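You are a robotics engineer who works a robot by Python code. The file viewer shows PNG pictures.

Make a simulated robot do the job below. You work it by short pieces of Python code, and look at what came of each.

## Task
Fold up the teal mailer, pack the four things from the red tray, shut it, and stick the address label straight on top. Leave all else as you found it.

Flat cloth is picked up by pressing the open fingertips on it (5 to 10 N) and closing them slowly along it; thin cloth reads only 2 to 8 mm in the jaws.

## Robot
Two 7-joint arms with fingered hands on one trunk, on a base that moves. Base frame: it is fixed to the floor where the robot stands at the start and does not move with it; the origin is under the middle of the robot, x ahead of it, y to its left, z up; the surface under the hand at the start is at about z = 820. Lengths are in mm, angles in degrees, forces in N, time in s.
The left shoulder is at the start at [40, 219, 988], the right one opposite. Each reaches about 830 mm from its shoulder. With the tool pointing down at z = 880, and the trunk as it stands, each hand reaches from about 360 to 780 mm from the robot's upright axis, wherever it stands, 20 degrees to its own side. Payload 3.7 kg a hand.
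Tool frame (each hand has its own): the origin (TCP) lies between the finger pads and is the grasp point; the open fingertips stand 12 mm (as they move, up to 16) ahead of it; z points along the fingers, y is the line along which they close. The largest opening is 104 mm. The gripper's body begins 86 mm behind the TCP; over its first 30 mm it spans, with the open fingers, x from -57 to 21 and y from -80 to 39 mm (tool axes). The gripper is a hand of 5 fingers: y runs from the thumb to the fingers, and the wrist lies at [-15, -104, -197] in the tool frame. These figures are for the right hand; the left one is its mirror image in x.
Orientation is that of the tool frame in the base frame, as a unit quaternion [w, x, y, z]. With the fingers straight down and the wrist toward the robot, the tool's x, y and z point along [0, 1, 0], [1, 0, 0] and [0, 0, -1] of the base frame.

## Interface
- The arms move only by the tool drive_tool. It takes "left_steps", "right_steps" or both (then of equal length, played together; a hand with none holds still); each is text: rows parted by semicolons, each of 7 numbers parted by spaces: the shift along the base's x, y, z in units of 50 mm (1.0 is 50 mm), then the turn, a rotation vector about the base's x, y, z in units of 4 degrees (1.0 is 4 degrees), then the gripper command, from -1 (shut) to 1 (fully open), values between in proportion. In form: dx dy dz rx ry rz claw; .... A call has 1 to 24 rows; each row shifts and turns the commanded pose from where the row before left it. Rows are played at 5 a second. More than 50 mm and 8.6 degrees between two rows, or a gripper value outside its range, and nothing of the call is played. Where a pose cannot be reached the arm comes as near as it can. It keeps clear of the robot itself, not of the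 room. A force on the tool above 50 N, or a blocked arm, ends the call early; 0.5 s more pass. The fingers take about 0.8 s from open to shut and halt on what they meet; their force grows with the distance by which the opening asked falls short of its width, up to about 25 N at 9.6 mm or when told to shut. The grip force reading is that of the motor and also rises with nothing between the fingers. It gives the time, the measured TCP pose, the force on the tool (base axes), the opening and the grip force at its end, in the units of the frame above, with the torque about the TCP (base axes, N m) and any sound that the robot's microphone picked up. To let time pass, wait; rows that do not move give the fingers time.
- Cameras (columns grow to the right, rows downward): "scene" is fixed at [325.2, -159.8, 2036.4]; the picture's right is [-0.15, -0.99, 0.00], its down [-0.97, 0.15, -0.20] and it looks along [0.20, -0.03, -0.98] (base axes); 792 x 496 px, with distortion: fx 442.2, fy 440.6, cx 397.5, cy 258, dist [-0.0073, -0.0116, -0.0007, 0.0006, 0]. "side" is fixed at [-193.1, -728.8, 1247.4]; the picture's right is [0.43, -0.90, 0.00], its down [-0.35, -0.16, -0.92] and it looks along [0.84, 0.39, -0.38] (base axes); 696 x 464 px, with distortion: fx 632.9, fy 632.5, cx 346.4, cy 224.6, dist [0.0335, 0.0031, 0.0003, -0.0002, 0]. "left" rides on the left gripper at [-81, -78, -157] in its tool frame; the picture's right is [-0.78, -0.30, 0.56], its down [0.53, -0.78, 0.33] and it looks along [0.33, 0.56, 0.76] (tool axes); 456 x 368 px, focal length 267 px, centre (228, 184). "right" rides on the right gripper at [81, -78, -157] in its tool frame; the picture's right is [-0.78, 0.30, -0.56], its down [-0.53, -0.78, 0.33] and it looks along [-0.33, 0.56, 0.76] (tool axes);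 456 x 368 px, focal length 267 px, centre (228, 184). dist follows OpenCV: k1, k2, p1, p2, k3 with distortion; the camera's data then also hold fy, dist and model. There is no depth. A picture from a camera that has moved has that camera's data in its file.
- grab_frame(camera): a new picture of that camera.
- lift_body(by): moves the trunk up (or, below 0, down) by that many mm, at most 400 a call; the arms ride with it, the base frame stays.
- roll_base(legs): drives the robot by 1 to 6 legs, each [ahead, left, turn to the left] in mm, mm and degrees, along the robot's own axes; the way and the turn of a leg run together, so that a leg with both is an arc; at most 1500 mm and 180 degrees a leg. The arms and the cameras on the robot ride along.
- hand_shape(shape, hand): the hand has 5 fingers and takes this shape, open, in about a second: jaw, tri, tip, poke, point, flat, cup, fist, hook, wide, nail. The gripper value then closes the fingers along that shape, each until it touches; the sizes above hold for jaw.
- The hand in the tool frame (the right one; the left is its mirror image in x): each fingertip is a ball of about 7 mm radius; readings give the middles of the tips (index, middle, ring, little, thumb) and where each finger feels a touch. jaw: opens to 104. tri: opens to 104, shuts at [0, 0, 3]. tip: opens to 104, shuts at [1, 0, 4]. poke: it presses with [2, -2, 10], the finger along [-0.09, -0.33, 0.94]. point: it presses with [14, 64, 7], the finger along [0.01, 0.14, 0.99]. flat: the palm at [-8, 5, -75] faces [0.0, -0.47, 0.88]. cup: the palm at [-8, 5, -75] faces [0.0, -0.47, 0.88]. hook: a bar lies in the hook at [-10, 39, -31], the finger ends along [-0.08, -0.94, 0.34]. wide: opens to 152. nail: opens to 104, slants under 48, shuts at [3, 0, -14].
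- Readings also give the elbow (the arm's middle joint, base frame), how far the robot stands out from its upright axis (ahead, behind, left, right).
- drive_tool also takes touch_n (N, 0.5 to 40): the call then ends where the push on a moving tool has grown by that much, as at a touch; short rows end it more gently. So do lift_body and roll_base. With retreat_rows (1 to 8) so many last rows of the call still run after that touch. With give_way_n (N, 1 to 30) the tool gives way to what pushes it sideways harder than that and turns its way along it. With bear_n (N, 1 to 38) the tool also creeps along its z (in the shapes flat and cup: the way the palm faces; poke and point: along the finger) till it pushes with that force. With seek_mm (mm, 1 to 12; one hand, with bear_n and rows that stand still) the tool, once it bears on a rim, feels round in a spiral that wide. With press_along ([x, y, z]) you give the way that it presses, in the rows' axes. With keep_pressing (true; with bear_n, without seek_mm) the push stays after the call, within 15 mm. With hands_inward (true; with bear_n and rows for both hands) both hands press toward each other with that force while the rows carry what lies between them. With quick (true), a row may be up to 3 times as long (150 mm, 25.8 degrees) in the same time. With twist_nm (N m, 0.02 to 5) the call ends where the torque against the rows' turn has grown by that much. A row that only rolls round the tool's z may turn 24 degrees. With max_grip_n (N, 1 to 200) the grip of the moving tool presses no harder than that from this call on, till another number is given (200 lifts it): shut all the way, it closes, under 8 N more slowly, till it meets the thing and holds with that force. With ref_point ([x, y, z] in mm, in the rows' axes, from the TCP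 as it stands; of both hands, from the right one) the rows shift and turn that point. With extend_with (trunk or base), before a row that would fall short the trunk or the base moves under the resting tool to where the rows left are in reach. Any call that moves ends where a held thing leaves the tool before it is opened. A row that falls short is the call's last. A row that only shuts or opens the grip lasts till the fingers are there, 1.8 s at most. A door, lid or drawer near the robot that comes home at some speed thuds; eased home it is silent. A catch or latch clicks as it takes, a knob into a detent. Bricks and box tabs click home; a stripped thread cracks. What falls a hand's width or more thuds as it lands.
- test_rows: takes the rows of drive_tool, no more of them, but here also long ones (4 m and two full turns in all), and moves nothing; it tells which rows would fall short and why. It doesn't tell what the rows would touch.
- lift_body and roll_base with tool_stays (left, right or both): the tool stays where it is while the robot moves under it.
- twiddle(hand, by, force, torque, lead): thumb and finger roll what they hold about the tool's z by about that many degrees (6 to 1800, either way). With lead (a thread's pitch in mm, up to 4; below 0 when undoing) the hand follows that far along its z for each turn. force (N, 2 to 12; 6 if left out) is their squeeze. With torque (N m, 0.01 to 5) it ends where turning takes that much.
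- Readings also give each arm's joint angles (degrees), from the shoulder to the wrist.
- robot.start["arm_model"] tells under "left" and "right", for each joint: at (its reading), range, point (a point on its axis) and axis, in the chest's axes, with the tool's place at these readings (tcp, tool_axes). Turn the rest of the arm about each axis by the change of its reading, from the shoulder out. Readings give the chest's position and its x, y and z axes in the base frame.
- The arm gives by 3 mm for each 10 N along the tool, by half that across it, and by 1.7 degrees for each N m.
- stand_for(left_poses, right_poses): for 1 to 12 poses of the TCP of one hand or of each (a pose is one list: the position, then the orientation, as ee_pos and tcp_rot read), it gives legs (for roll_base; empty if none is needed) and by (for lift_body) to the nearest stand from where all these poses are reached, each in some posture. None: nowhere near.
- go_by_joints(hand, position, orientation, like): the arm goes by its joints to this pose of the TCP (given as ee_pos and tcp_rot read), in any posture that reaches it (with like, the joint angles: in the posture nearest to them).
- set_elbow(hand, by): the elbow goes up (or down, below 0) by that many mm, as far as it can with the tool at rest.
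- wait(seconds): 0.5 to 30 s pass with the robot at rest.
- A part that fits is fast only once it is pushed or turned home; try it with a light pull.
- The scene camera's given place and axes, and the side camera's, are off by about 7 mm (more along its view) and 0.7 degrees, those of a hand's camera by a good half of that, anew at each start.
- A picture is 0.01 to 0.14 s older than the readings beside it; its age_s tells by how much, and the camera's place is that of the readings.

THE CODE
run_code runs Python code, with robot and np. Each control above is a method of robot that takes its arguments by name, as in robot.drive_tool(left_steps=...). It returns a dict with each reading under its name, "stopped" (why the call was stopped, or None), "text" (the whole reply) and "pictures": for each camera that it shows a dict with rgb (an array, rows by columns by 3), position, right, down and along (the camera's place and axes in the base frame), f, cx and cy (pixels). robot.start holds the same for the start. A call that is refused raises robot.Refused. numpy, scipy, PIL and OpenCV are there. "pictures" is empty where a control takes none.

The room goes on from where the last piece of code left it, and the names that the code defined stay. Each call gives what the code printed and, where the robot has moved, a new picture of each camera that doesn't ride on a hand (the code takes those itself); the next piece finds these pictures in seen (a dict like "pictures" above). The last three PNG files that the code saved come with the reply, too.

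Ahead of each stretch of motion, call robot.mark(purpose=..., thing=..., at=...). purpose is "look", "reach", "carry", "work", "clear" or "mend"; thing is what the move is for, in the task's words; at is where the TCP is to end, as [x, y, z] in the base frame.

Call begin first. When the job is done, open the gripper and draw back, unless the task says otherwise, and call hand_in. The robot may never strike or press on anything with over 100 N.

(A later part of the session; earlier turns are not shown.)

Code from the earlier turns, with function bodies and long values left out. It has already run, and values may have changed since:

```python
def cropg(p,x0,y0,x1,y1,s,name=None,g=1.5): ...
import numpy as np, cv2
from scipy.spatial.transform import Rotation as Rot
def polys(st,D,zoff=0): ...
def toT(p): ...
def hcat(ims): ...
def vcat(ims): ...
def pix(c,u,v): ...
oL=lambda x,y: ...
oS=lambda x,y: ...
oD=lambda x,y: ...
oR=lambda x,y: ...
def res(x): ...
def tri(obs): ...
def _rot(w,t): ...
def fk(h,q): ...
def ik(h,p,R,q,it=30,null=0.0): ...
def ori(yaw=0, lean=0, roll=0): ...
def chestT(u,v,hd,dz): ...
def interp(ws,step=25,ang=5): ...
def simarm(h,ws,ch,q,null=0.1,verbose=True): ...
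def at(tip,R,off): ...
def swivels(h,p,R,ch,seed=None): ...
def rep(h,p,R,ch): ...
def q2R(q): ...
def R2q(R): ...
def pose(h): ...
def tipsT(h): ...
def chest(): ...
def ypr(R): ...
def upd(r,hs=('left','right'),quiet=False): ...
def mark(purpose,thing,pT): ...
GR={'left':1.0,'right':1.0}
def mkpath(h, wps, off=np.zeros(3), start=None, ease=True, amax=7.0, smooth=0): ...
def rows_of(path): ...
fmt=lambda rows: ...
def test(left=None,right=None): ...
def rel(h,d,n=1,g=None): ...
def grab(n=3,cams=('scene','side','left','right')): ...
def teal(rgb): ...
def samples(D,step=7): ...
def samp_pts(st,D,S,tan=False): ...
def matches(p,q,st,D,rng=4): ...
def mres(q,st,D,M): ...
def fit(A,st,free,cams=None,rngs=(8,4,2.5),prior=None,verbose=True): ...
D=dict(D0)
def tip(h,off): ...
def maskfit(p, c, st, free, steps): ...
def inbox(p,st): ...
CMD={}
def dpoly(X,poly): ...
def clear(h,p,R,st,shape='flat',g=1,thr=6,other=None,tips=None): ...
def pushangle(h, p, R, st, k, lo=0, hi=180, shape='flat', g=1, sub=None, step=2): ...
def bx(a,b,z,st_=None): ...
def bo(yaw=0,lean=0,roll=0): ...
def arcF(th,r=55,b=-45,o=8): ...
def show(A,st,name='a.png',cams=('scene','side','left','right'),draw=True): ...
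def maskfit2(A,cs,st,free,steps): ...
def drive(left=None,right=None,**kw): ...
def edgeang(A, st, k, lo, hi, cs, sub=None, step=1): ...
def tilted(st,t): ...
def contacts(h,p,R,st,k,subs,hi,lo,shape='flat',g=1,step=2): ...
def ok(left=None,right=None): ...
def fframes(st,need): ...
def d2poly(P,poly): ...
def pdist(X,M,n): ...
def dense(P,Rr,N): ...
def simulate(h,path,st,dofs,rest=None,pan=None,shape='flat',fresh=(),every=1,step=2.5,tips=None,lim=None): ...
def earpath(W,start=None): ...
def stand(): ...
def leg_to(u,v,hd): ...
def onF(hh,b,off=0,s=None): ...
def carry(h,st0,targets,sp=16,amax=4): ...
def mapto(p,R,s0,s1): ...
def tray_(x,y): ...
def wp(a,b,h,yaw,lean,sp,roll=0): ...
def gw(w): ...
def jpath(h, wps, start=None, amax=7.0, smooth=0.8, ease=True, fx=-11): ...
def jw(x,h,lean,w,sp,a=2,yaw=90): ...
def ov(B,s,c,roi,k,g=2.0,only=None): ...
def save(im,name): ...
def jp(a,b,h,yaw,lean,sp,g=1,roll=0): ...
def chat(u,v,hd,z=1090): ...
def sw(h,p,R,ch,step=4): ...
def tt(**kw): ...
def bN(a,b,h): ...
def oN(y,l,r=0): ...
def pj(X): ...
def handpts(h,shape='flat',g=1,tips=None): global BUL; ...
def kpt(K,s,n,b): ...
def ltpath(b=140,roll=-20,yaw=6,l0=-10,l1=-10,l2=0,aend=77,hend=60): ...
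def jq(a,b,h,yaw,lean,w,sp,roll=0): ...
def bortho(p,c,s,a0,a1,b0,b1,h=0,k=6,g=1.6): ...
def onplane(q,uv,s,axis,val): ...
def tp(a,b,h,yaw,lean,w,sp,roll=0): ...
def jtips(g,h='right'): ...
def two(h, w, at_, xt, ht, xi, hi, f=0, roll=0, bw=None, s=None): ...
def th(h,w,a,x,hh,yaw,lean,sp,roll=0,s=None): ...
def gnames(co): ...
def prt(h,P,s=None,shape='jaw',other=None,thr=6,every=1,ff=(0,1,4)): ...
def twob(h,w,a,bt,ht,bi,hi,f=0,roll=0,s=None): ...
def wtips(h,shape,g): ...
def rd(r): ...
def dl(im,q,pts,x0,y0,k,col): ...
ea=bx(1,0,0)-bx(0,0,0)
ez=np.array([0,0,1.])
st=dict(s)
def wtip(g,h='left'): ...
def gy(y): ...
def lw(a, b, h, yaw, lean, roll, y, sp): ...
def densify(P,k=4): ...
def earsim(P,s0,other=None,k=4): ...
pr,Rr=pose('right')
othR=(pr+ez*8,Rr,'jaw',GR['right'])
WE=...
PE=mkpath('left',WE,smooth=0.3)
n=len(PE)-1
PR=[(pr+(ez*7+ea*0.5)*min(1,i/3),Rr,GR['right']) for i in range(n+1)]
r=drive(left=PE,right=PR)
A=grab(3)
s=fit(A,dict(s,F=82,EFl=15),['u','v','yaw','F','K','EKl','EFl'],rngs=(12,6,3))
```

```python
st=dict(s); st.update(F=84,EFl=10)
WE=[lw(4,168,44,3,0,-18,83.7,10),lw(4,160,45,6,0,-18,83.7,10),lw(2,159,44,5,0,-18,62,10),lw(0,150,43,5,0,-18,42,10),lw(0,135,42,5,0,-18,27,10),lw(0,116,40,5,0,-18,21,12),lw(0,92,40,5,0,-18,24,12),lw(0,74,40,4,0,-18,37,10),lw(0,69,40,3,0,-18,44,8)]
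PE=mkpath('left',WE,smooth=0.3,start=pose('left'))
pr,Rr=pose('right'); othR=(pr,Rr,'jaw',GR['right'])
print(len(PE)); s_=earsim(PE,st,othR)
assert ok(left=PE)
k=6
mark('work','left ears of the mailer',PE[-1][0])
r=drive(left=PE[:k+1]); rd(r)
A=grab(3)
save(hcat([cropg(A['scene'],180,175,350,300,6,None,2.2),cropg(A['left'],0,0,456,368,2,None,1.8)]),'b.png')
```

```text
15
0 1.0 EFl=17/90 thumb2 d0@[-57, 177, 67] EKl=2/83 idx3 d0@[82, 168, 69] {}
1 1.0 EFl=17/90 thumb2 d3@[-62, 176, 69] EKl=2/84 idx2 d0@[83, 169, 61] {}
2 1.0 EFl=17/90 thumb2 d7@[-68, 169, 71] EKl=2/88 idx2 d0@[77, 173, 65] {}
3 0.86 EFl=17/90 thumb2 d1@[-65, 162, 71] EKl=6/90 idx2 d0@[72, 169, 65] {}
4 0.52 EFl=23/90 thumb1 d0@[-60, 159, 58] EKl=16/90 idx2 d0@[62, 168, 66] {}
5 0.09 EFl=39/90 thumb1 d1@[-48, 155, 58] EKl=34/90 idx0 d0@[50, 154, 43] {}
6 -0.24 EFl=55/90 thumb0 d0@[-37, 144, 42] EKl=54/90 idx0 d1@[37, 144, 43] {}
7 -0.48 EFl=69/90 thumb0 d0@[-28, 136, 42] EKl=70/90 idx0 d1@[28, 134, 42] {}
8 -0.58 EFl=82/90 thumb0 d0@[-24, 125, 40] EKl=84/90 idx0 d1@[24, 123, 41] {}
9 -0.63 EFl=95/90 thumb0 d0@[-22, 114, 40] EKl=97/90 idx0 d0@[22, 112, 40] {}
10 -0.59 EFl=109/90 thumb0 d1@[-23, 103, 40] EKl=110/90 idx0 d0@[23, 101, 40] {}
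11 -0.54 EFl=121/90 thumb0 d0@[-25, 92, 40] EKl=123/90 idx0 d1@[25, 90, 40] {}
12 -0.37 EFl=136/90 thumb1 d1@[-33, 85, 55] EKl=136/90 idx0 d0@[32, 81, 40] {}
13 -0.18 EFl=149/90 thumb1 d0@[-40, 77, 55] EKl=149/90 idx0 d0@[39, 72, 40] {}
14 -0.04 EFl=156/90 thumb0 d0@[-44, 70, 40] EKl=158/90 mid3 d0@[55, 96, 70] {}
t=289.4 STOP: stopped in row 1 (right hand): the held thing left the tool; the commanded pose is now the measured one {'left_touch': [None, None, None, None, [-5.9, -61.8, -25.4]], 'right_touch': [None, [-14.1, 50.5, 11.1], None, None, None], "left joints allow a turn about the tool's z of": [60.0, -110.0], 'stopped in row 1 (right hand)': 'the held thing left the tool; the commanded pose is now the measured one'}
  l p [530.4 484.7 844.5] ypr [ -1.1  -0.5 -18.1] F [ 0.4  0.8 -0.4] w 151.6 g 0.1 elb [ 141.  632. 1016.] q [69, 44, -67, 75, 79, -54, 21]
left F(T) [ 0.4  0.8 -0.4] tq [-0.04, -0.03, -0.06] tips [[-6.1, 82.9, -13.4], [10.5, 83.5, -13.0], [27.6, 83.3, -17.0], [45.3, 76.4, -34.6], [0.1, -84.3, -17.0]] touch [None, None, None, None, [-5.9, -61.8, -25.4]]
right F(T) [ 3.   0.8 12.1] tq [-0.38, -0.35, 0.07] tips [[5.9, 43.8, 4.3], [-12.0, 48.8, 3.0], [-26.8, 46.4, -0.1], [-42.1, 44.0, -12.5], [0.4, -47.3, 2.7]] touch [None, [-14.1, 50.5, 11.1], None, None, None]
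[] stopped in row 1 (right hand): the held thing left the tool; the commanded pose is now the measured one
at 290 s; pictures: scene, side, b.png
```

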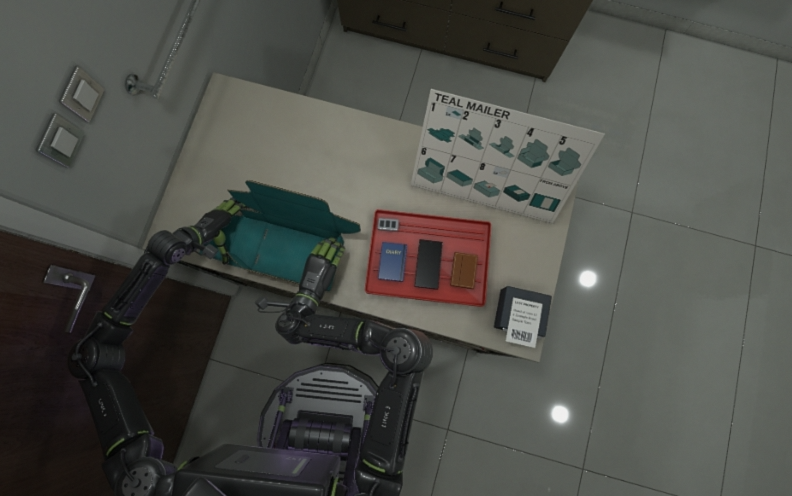

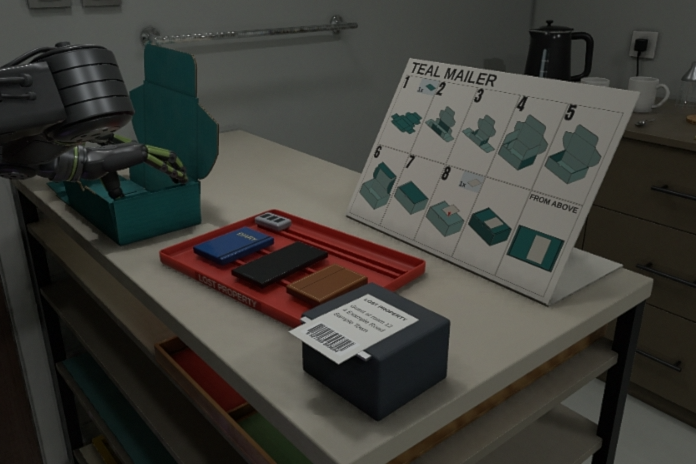

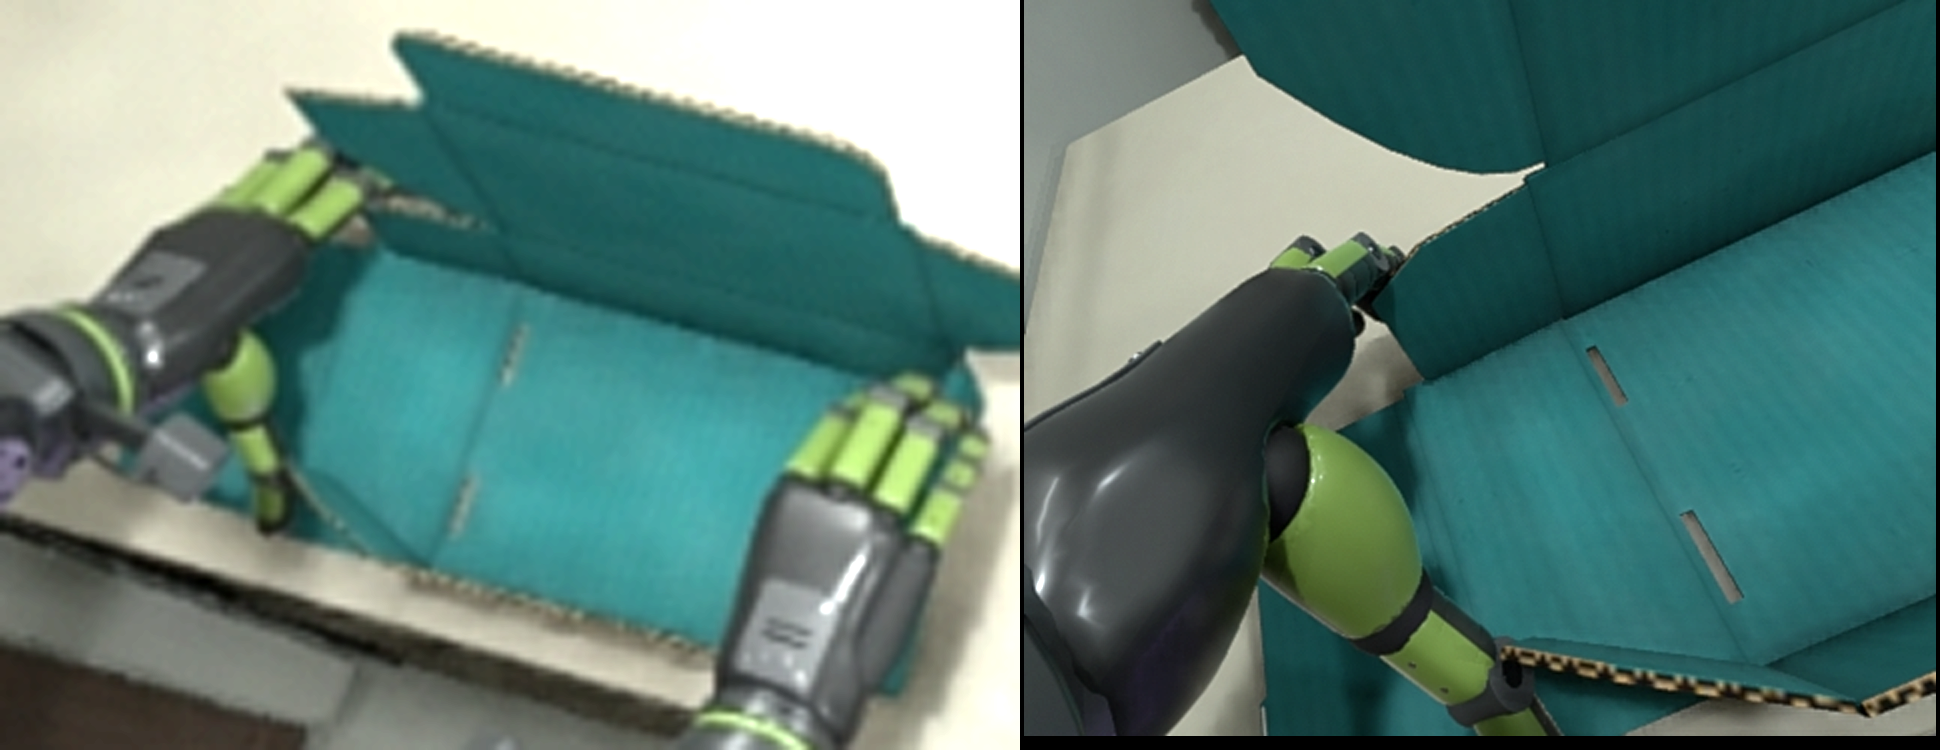

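```python
s=fit(A,st,['u','v','yaw','K']); st.update(u=s['u'],v=s['v'],yaw=s['yaw'])
WE=[lw(4,168,44,3,0,-18,83.7,10),lw(4,160,45,6,0,-18,83.7,10),lw(2,159,44,5,0,-18,62,10),lw(0,150,43,5,0,-18,42,10),lw(0,135,42,5,0,-18,27,10),lw(0,116,40,5,0,-18,21,12),lw(0,92,40,5,0,-18,24,12),lw(0,74,40,4,0,-18,37,10),lw(0,69,40,3,0,-18,44,8)]
GR['left']=1.0
PE=mkpath('left',WE,smooth=0.3,start=pose('left'))
k=6
r=drive(left=PE[:k+1]); rd(r)
A=grab(3)
save(hcat([cropg(A['scene'],180,175,350,300,6,None,2.2),cropg(A['left'],0,0,456,368,2,None,1.8)]),'b.png')
print(np.round([inbox(t,st)[0] for t in tipsT('left')],1))
```

```text
u=516.6(0.2) v=317.3(0.3) yaw=0.0(0.1) K=84.7(0.1) {'scene': (187, 0.31), 'side': (122, 0.47), 'left': (19, 2.09), 'right': (14, 1.47)}
t=291.3  {'left_touch': [None, None, None, None, [-4.5, -61.2, -22.0]], 'right_touch': [None, None, [-31.2, 50.3, 7.6], None, None], "left joints allow a turn about the tool's z of": [80.0, -120.0]}
  l p [515.7 467.1 868.7] ypr [  5.1   0.2 -17.9] F [-0.8  0.4  0.5] w 119.2 g 8.9 elb [ 132.  641. 1026.] q [70, 47, -68, 87, 69, -56, 39]
left F(T) [-0.8  0.4  0.5] tq [-0.03, -0.05, -0.06] tips [[-5.8, 79.0, -12.2], [11.6, 42.0, 3.7], [27.4, 42.5, 0.3], [41.8, 39.6, -12.3], [0.9, -71.1, -5.1]] touch [None, None, None, None, [-4.5, -61.2, -22.0]]
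right F(T) [ 0.8 -1.4  5.8] tq [-0.23, -0.17, -0.05] tips [[5.9, 43.8, 4.3], [-11.1, 43.8, 4.4], [-28.0, 47.8, -0.4], [-42.1, 44.0, -12.5], [-0.2, -46.6, 3.1]] touch [None, None, [-31.2, 50.3, 7.6], None, None]
[] None
[[ 77.8 155.   60.3]
 [ 40.  163.4  39.8]
 [ 39.1 179.4  38.1]
 [ 34.6 196.7  45.7]
 [-72.  145.9  51. ]]
at 292 s; pictures: scene, side, b.png
```

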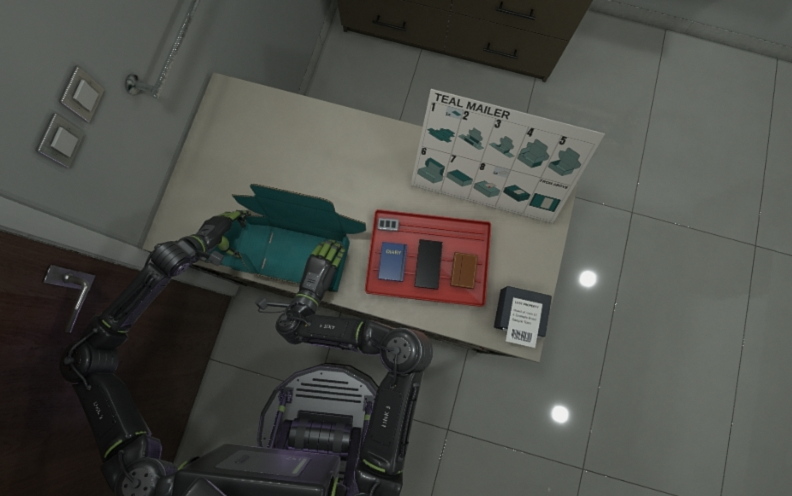

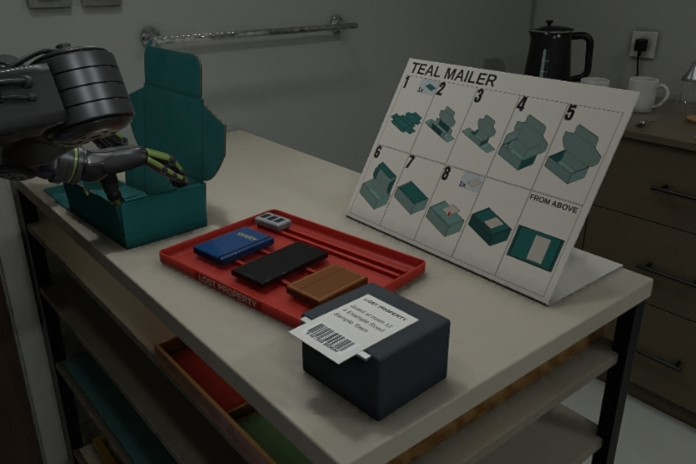

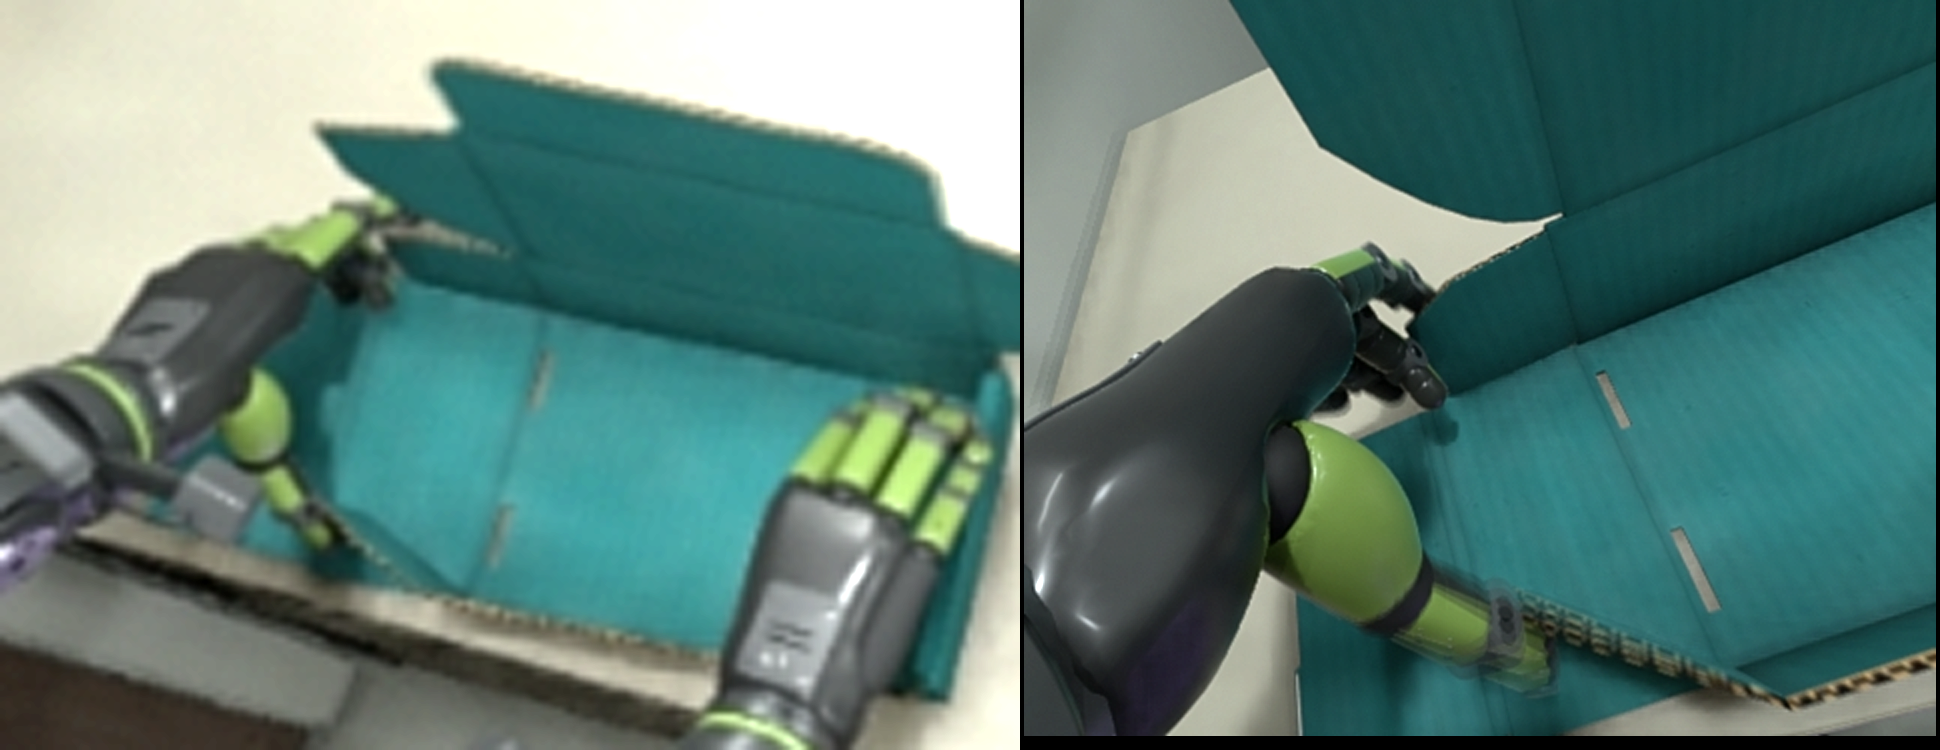

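```python
r=robot.grab_frame(camera='left'); print([k for k in r.keys()])
if 'left_fingertips' in r: upd(r); rd(r)
A=grab(3)
s=fit(A,dict(st,v=300,EFl=35,EKl=5),['u','v','yaw','F','K','EKl','EFl'],rngs=(12,6,3))
show(A,s,'a.png')
save(hcat([cropg(A['scene'],180,175,390,300,5,None,2.2),cropg(A['left'],0,0,456,368,2,None,1.8)]),'b.png')
print(np.round([inbox(t,s)[0] for t in tipsT('right')],1)); print(np.round([inbox(t,s)[0] for t in tipsT('left')],1))
```

```text
['stopped', 'text', 'taken', 'pictures']
u=499.0(0.4) v=284.7(0.3) yaw=10.9(0.1) F=86.8(1.0) K=84.9(0.1) EKl=3.7(1.7) EFl=35.0(10.0) {'scene': (201, 0.42), 'side': (108, 0.3), 'left': (23, 1.1), 'right': (13, 1.48)}
[[  51.9  -64.9   73.1]
 [  48.2  -81.3   75.2]
 [  45.5  -97.1   83.5]
 [  33.2 -107.6   93.5]
 [ -26.4  -59.2   27.8]]
[[129.1 166.3  60.3]
 [ 93.5 181.6  39.8]
 [ 95.6 197.5  38.1]
 [ 94.4 215.3  45.7]
 [-19.8 185.5  51. ]]
at 292 s; pictures: a.png, b.png
```

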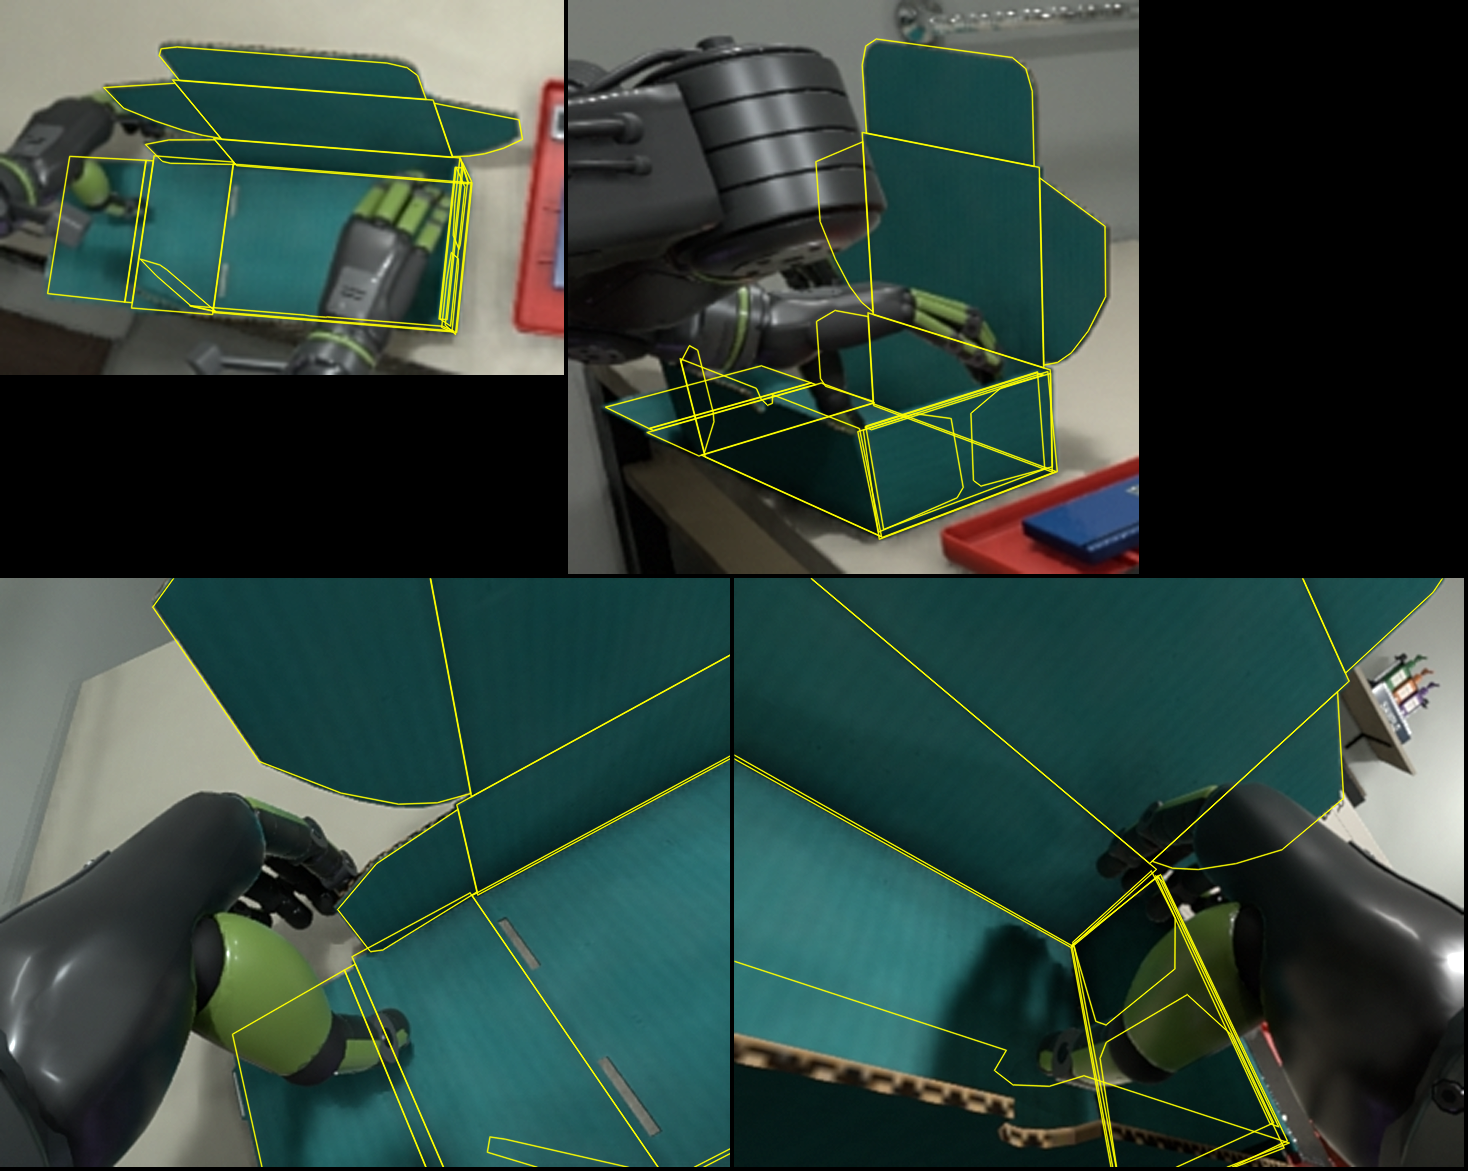

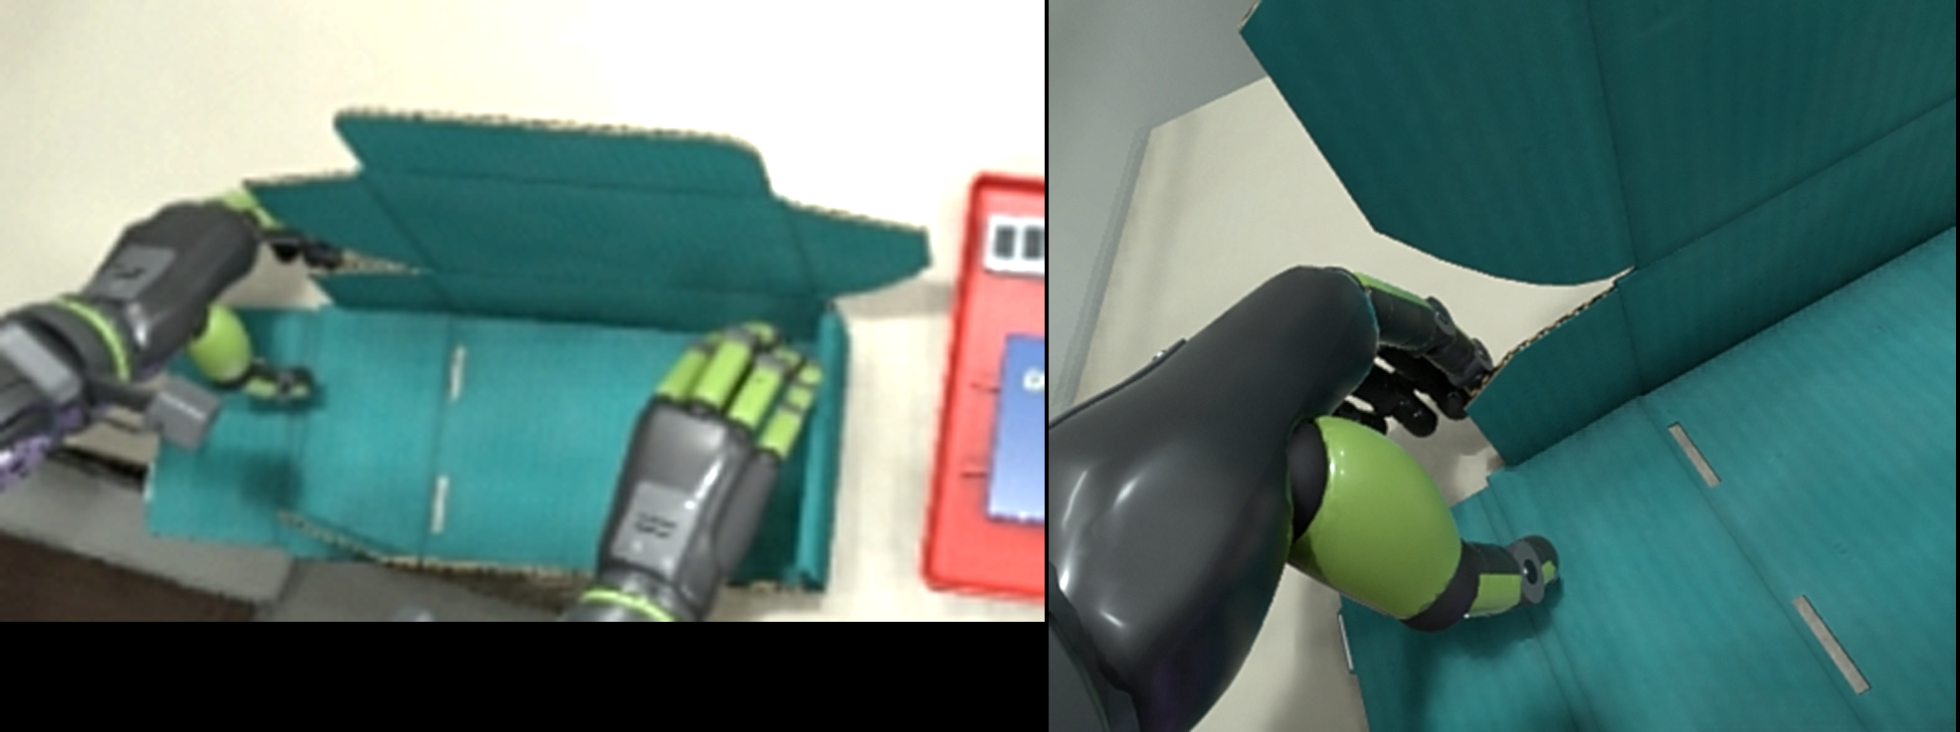

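```python
s=fit(A,dict(s,EFl=12,F=84),['u','v','yaw','F','K','EKl','EFl'],rngs=(8,4,2.5))
st=dict(s); st.update(F=84)
pr,Rr=pose('right'); pl,Rl=pose('left'); oth=(pl,Rl,'wide',-0.24)
print(np.round(inbox(pr,st)),ypr(Rr),GR)
WR=[tp(8,-52,54,2,24,84,12,-5),tp(0,-42,38,25,10,72,14,0),tp(-4,-38,16,45,0,66,12,0)]
PR=mkpath('right',WR,smooth=0.3,start=(pr,Rr))
prt('right',PR,other=oth,thr=10,ff=(0,2,3,4))
print(ok(right=PR))
```

```text
u=498.3(0.4) v=284.6(0.3) yaw=11.1(0.1) F=86.6(0.9) K=84.7(0.1) EKl=1.7(1.3) EFl=12.0(10.0) {'scene': (200, 0.39), 'side': (134, 0.34), 'left': (36, 0.71), 'right': (13, 2.16)}
[[ 12. -64.  55.]] [ 2.4 31.4 -8.6] {'left': -0.24301699395733234, 'right': 0.4423076923076923}
[ 2. 31. -9.] i[ 53 -65  74] r[ 44 -97  82] l[  31 -107   97] t[-25 -59  29] {'EKr': 'ring0:9', 'Ur': 'ring0:4', 'Ir': 'ring0:4'}
[ 5. 30. -8.] i[ 52 -60  73] r[ 45 -93  80] l[  33 -104   96] t[-27 -58  30] {'Ur': 'ring0:7', 'Ir': 'ring0:7'}
[10. 26. -6.] i[ 49 -51  70] r[ 46 -85  76] l[ 36 -97  92] t[-29 -55  33] {}
[14. 23. -5.] i[ 46 -43  66] r[ 47 -77  72] l[ 40 -91  88] t[-30 -54  34] {}
[20. 20. -4.] i[ 43 -38  59] r[ 47 -71  65] l[ 42 -85  81] t[-31 -55  33] {}
[25. 16. -3.] i[ 39 -32  53] r[ 47 -65  58] l[ 45 -80  74] t[-32 -56  32] {}
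[30. 13. -2.] i[ 35 -27  47] r[ 46 -58  52] l[ 46 -74  67] t[-32 -57  31] {}
[36. 10. -0.] i[ 30 -22  41] r[ 44 -52  45] l[ 47 -67  60] t[-32 -57  29] {}
[41.  7. -0.] i[ 26 -18  33] r[ 43 -47  37] l[ 49 -61  52] t[-31 -59  25] {}
[47.  4. -0.] i[ 22 -15  25] r[ 42 -41  29] l[ 49 -55  44] t[-30 -60  21] {}
[53.  1. -0.] i[ 17 -12  17] r[ 40 -36  20] l[ 50 -48  36] t[-29 -61  16] {'base': 'thumb0:9'}
[56. -0.  0.] i[ 15 -11  12] r[ 39 -34  16] l[ 49 -45  31] t[-28 -62  13] {'base': 'mid0:6', 'table': 'mid0:8'}
True
at 292 s; pictures: scene, side
```

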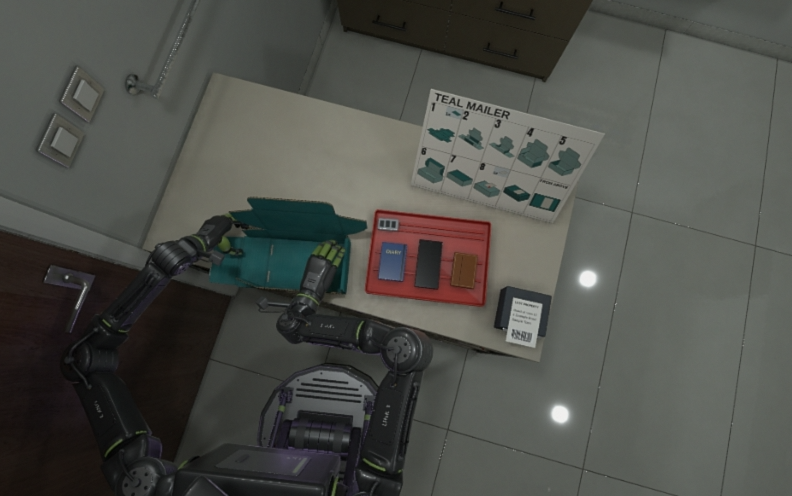

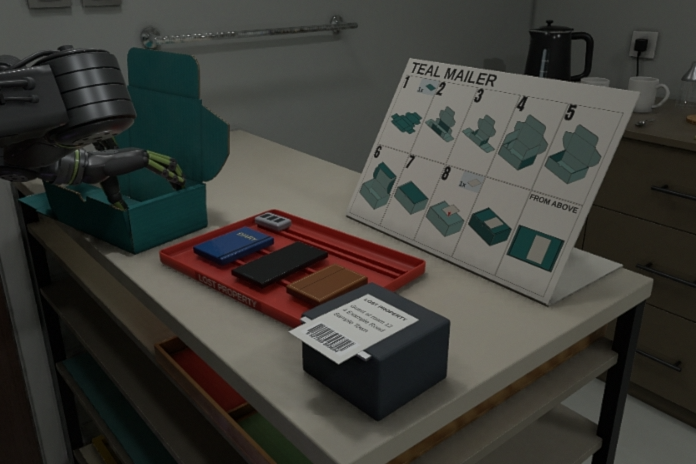

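```python
WR=[tp(8,-52,54,4,23,84,16,-5),tp(0,-42,38,25,10,76,18,0),tp(-4,-38,15,45,0,72,14,0)]
PR=mkpath('right',WR,smooth=0.3,start=(pr,Rr),amax=8)
oR_=(PR[-1][0]-ez*6,PR[-1][1],'jaw',PR[-1][2])
s9=dict(st,Sl=90,Ul=62,Il=118,EKl=90,EFl=90)
p,R,_,g=lw(0,66,40,3,0,-18,44,8); print(clear('left',p,R,s9,'wide',g,-50,oR_))
for k_ in [(92,-46,34,66,-9.5,61),(90,-50,20,108,-9,63),(90,-40,16,45,5,89)]:
    p,R=two('left',*k_); print(np.round(ypr(R)),clear('left',p,R,s9,'jaw',gw(k_[0]),-50,oR_))
mark('mend','mailer: hold its floor down so that it stops sliding',PR[-1][0]-ez*4)
r=drive(right=PR); 
pr,Rr=CMD['right']
r=drive(right=[(pr,Rr,GR['right'])]*5,bear_n=20,keep_pressing=True); rd(r)
A=grab(3)
s=fit(A,st,['u','v','yaw','F','K','EKl','EFl'])
show(A,s,'a.png')
print(np.round([inbox(t,s)[0] for t in tipsT('right')],1)); print(np.round([inbox(t,s)[0] for t in tipsT('left')],1))
```

```text
{}
[43. -2.  0.] {'other': 'palm-wrist:-62'}
[ 37. -29.  -0.] {'other': 'lit4-palm:-21'}
[23. 30.  0.] {'other': 'palm-wrist:-38'}
t=294.9  {'right_touch': [None, [-7.7, 34.8, 12.1], None, None, None], "right joints allow a turn about the tool's z of": [0.0, 0.0]}
  r p [502.1 248.7 834.8] ypr [55.9 -0.6  0.3] F [ 0.9 -1.2  2. ] w 57.7 g 0.1 elb [ 340.  -87. 1153.] q [103, 21, -121, 86, 90, -30, 23]
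t=296.3  {'left_mean force': [-0.09, -0.14, 0.3], 'right_mean force': [-0.57, -1.79, 16.18], 'right_still pressing with': 20, 'right_touch': [[9.8, 37.8, 11.8], [-11.7, 34.7, 11.7], None, None, [4.1, -42.0, 11.6]], "right joints allow a turn about the tool's z of": [0.0, 0.0]}
  r p [503.2 248.2 834.3] ypr [56.2  0.7  0.5] F [-2.8 -1.8 20.6] w 55.8 g 0.0 elb [ 341.  -89. 1146.] q [102, 21, -120, 86, 90, -29, 22]
left F(T) [-0.5 -0.3  0.2] tq [0.02, 0.02, 0.0] tips [[-6.2, 35.7, 3.0], [10.5, 35.7, 3.8], [28.2, 36.4, 1.5], [42.4, 38.1, -12.4], [0.0, -36.2, 2.8]] touch None
right F(T) [-2.8 -1.8 20.6] tq [0.09, 0.1, -0.05] tips [[6.0, 34.6, 3.7], [-10.1, 35.0, 3.8], [-27.3, 35.8, 1.9], [-41.8, 37.7, -12.7], [-0.2, -37.1, 3.1]] touch [[9.8, 37.8, 11.8], [-11.7, 34.7, 11.7], None, None, [4.1, -42.0, 11.6]]
[] None
u=498.9(0.4) v=284.9(0.3) yaw=11.1(0.1) F=86.1(1.6) K=84.8(0.1) EKl=2.1(0.9) EFl=12.0(10.0) {'scene': (153, 0.36), 'side': (127, 0.28), 'left': (31, 0.73), 'right': (5, 1.05)}
[[ 17.3  -8.    9.1]
 [ 29.  -19.1   8.9]
 [ 41.7 -30.7  10.6]
 [ 53.3 -39.8  25.1]
 [-28.9 -63.2   8.7]]
[[ 84.  163.9  45.9]
 [ 85.6 179.5  40. ]
 [ 88.  196.8  36.7]
 [ 91.5 214.4  45.6]
 [ 13.  177.1  44.1]]
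at 296 s; pictures: scene, side, a.png
```

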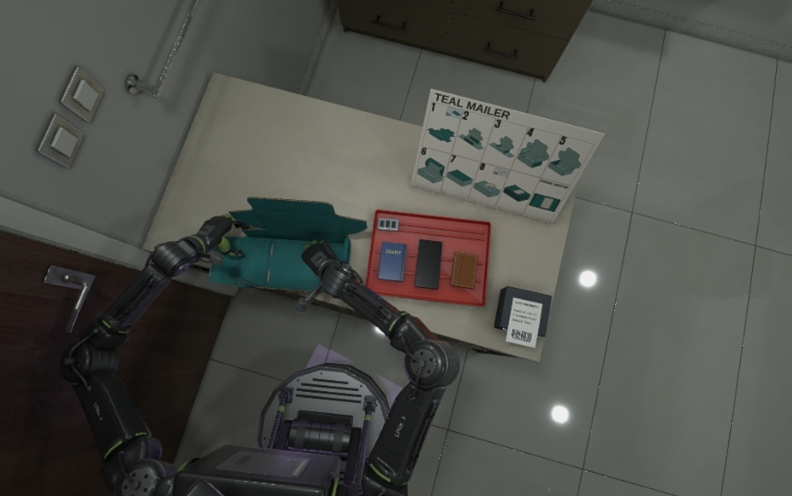

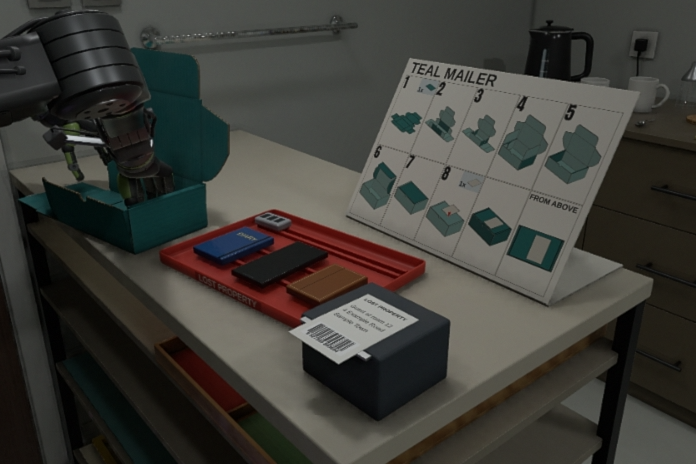

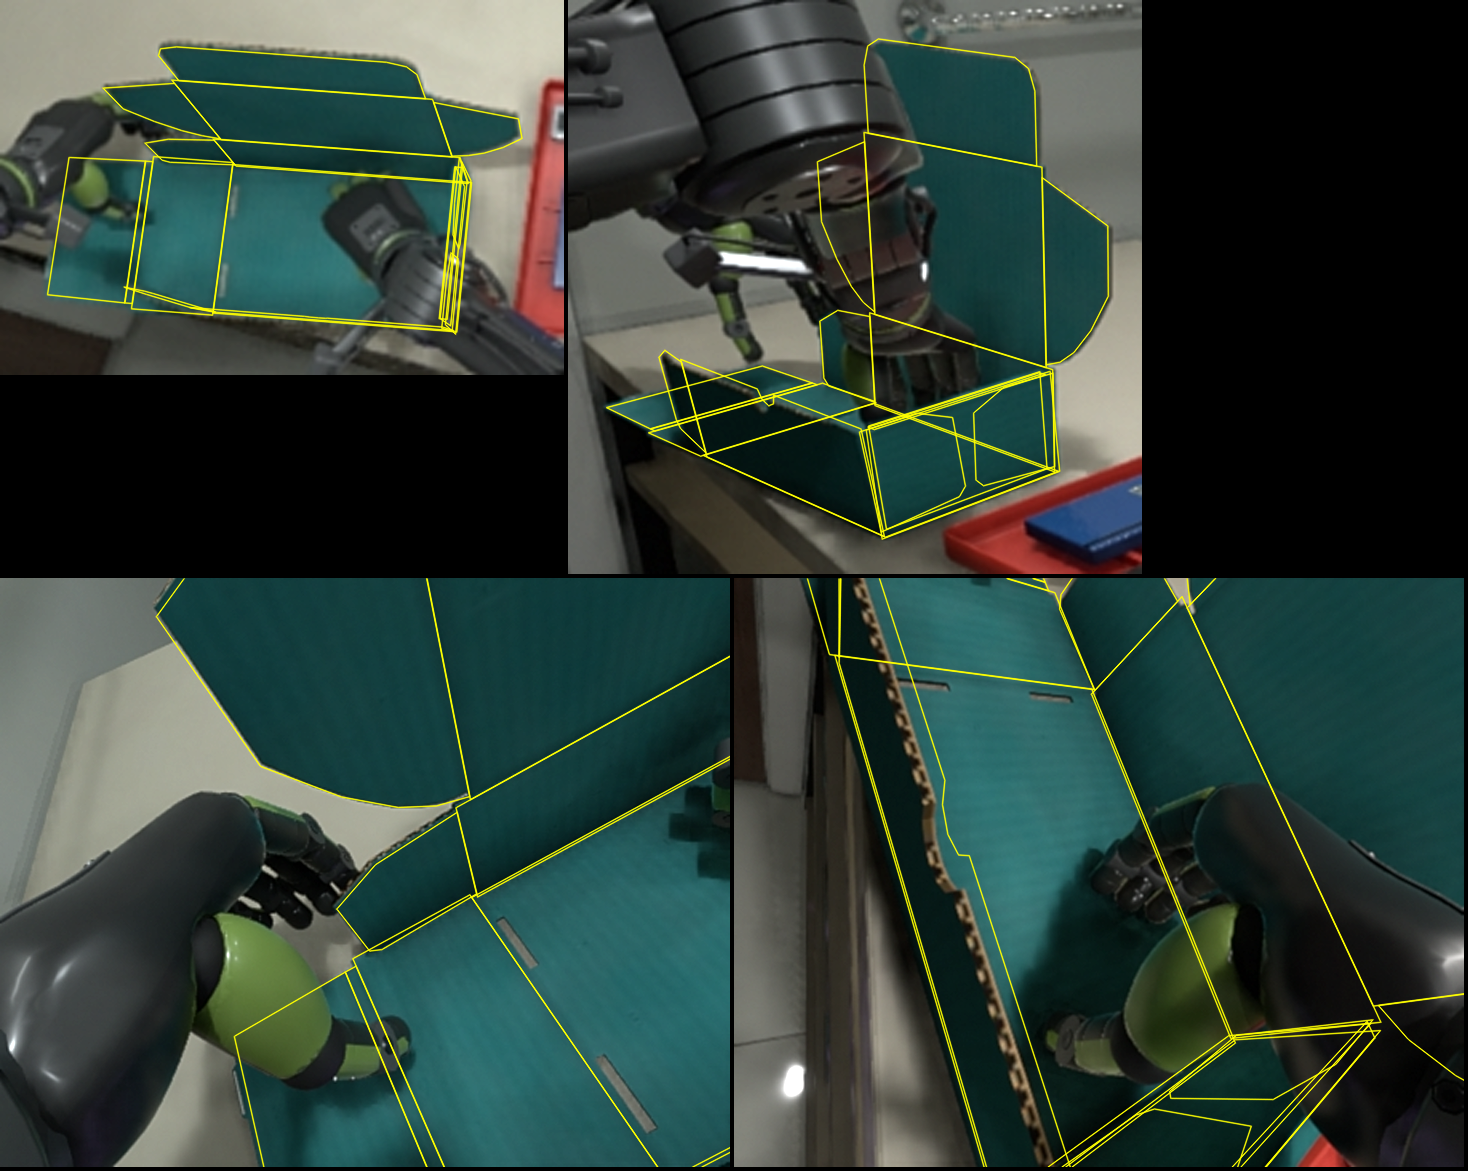

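```python
st=dict(s); st.update(F=84)
pr,Rr=pose('right'); othR=(pr,Rr,'jaw',GR['right'])
gL=GR['left']; print(gL,wtip(gL))
def lf(f,a,b,h,yaw,lean,roll,sp,g=None):
    g=gL if g is None else g; R=bo(yaw,lean,roll); return (bx(a,b,h)-R@wtip(g)[f],R,sp,g)
def earc(sg,th_,r=52,a0=73):
    t=np.radians(th_); return (sg*(a0-r*np.sin(t)+8*np.cos(t)),110.5+r*np.cos(t)+8*np.sin(t))
WB=[lf(0,*earc(1,t,r),h,y,0,ro,sp) for t,r,h,y,ro,sp in((15,53,42,-5,-18,9),(35,52,40,-3,-18,10),(60,52,38,0,-16,13),(90,52,38,0,-15,14),(120,52,38,0,-15,14),(140,52,38,0,-15,13),(156,53,38,0,-15,10))]
PB=mkpath('left',WB,smooth=0.3,start=pose('left'))
print(len(PB)); s_=earsim(PB,st,othR)
WB2=[lf(0,*earc(1,t,r),h,y,0,ro,sp) for t,r,h,y,ro,sp in((130,52,38,0,-15,16),(100,52,39,0,-15,18),(75,54,42,0,-15,20))]+[lf(4,-48,186,46,0,0,-15,26),lf(4,-72,196,44,0,0,-15,24),lf(4,-88,184,40,0,0,-15,20),lf(4,-86,166,38,0,0,-15,14)]
WF=[lf(4,*earc(-1,t,r),h,y,0,ro,sp) for t,r,h,y,ro,sp in((20,53,38,0,-15,10),(40,52,38,0,-15,11),(60,52,38,0,-15,13),(90,52,38,0,-15,14),(120,52,38,0,-15,14),(140,52,38,2,-15,13),(156,53,38,4,-15,10))]
PF=mkpath('left',WB2+WF,smooth=0.3,start=PB[-1][:2])
print(len(PF)); s_=earsim(PF[4:],dict(st,EKl=88),othR)
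print(ok(left=PB))
```

```text
-0.24301699395733234 [[ -6.   36.2   4.2]
 [ 11.   36.2   4.5]
 [ 28.   36.2   0.3]
 [ 43.   37.2 -14. ]
 [ -0.  -36.9   3. ]]
15
0 -0.24 EFl=12/84 thumb0 d66@[12, 177, 44] EKl=2/84 idx1 d4@[86, 167, 56] {}
1 -0.24 EFl=12/84 thumb0 d62@[8, 177, 43] EKl=2/85 idx0 d0@[80, 164, 44] {}
2 -0.24 EFl=12/84 thumb0 d53@[-1, 176, 42] EKl=7/90 idx0 d0@[72, 164, 43] {}
3 -0.24 EFl=12/84 thumb1 d44@[-9, 178, 56] EKl=17/90 idx0 d1@[63, 162, 42] {}
4 -0.24 EFl=12/84 thumb1 d35@[-18, 173, 55] EKl=27/90 idx0 d0@[54, 159, 41] {}
5 -0.24 EFl=12/84 thumb1 d27@[-28, 166, 54] EKl=39/90 idx0 d1@[45, 154, 40] {}
6 -0.24 EFl=12/84 thumb1 d20@[-37, 157, 53] EKl=52/90 idx0 d0@[36, 147, 38] {}
7 -0.24 EFl=12/84 thumb1 d15@[-44, 146, 53] EKl=67/90 idx0 d1@[29, 137, 38] {}
8 -0.24 EFl=12/84 thumb1 d12@[-50, 133, 53] EKl=83/90 idx0 d1@[24, 125, 38] {}
9 -0.24 EFl=12/84 thumb1 d13@[-52, 120, 53] EKl=98/90 idx0 d0@[22, 112, 38] {}
10 -0.24 EFl=12/84 thumb1 d17@[-50, 107, 53] EKl=114/90 idx0 d0@[23, 98, 38] {}
11 -0.24 EFl=12/84 thumb1 d25@[-46, 95, 53] EKl=129/90 idx0 d1@[27, 86, 38] {}
12 -0.24 EFl=12/84 thumb2 d36@[-40, 87, 68] EKl=142/90 idx0 d0@[34, 76, 38] {}
13 -0.24 EFl=12/84 thumb2 d45@[-33, 80, 68] EKl=164/90 mid3 d0@[55, 94, 68] {'K': 'mid4:4', 'L': 'mid4:4'}
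14 -0.24 EFl=12/84 thumb2 d50@[-29, 77, 68] EKl=175/90 mid3 d0@[59, 91, 68] {'K': 'mid4:1', 'L': 'mid4:0', 'Wl': 'mid4:4'}
24
0 -0.24 EFl=12/84 thumb1 d12@[-52, 126, 55] EKl=91/90 idx0 d0@[21, 117, 40] {}
1 -0.24 EFl=12/84 thumb1 d9@[-50, 147, 57] EKl=91/90 idx0 d21@[23, 138, 43] {}
2 -0.24 EFl=12/84 thumb1 d6@[-49, 172, 60] EKl=91/90 idx0 d46@[24, 163, 45] {}
3 -0.24 EFl=12/84 thumb0 d7@[-55, 189, 45] EKl=91/90 idx0 d66@[18, 183, 46] {}
4 -0.24 EFl=12/84 thumb1 d14@[-76, 196, 58] EKl=91/90 idx0 d70@[-2, 187, 43] {}
5 -0.24 EFl=12/84 thumb1 d17@[-88, 184, 55] EKl=91/90 idx0 d61@[-14, 175, 40] {}
6 -0.24 EFl=12/84 thumb2 d13@[-86, 173, 69] EKl=91/90 idx0 d48@[-13, 162, 39] {}
7 -0.24 EFl=12/84 thumb2 d4@[-78, 170, 68] EKl=91/90 idx0 d43@[-5, 159, 38] {}
8 -0.24 EFl=13/90 thumb1 d1@[-68, 166, 53] EKl=91/90 idx0 d41@[5, 158, 38] {}
9 -0.24 EFl=23/90 thumb1 d0@[-59, 164, 53] EKl=91/90 idx0 d38@[15, 155, 38] {}
10 -0.24 EFl=35/90 thumb0 d1@[-48, 157, 38] EKl=91/90 idx0 d33@[25, 151, 38] {}
11 -0.24 EFl=49/90 thumb0 d1@[-39, 149, 38] EKl=91/90 idx0 d26@[34, 143, 38] {}
12 -0.24 EFl=63/90 thumb0 d0@[-30, 140, 38] EKl=91/90 idx0 d16@[43, 134, 38] {}
13 -0.24 EFl=79/90 thumb0 d0@[-25, 127, 38] EKl=91/90 idx0 d4@[48, 121, 38] {}
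14 -0.24 EFl=95/90 thumb0 d1@[-21, 115, 38] EKl=120/90 idx0 d0@[52, 108, 38] {'Wl': 'mid5:-1'}
15 -0.24 EFl=111/90 thumb0 d1@[-23, 101, 38] EKl=145/90 idx1 d0@[51, 97, 50] {'K': 'mid2:2', 'Wl': 'mid4:-4'}
16 -0.24 EFl=126/90 thumb0 d1@[-26, 88, 38] EKl=945/90 mid3 d-0@[62, 108, 68] {'K': 'mid4:-1', 'L': 'mid4:0', 'Wl': 'mid4:-3'}
17 -0.24 EFl=141/90 thumb1 d0@[-34, 79, 53] EKl=945/90 mid4 d9@[55, 102, 80] {'L': 'mid4:5'}
18 -0.24 EFl=154/90 thumb1 d1@[-41, 71, 53] EKl=945/90 mid4 d18@[47, 96, 80] {'other': 'cam-cam:38'}
19 -0.24 EFl=159/90 thumb1 d0@[-45, 68, 53] EKl=945/90 mid4 d23@[43, 94, 80] {'other': 'cam-cam:33'}
True
at 296 s; pictures: scene, side
```

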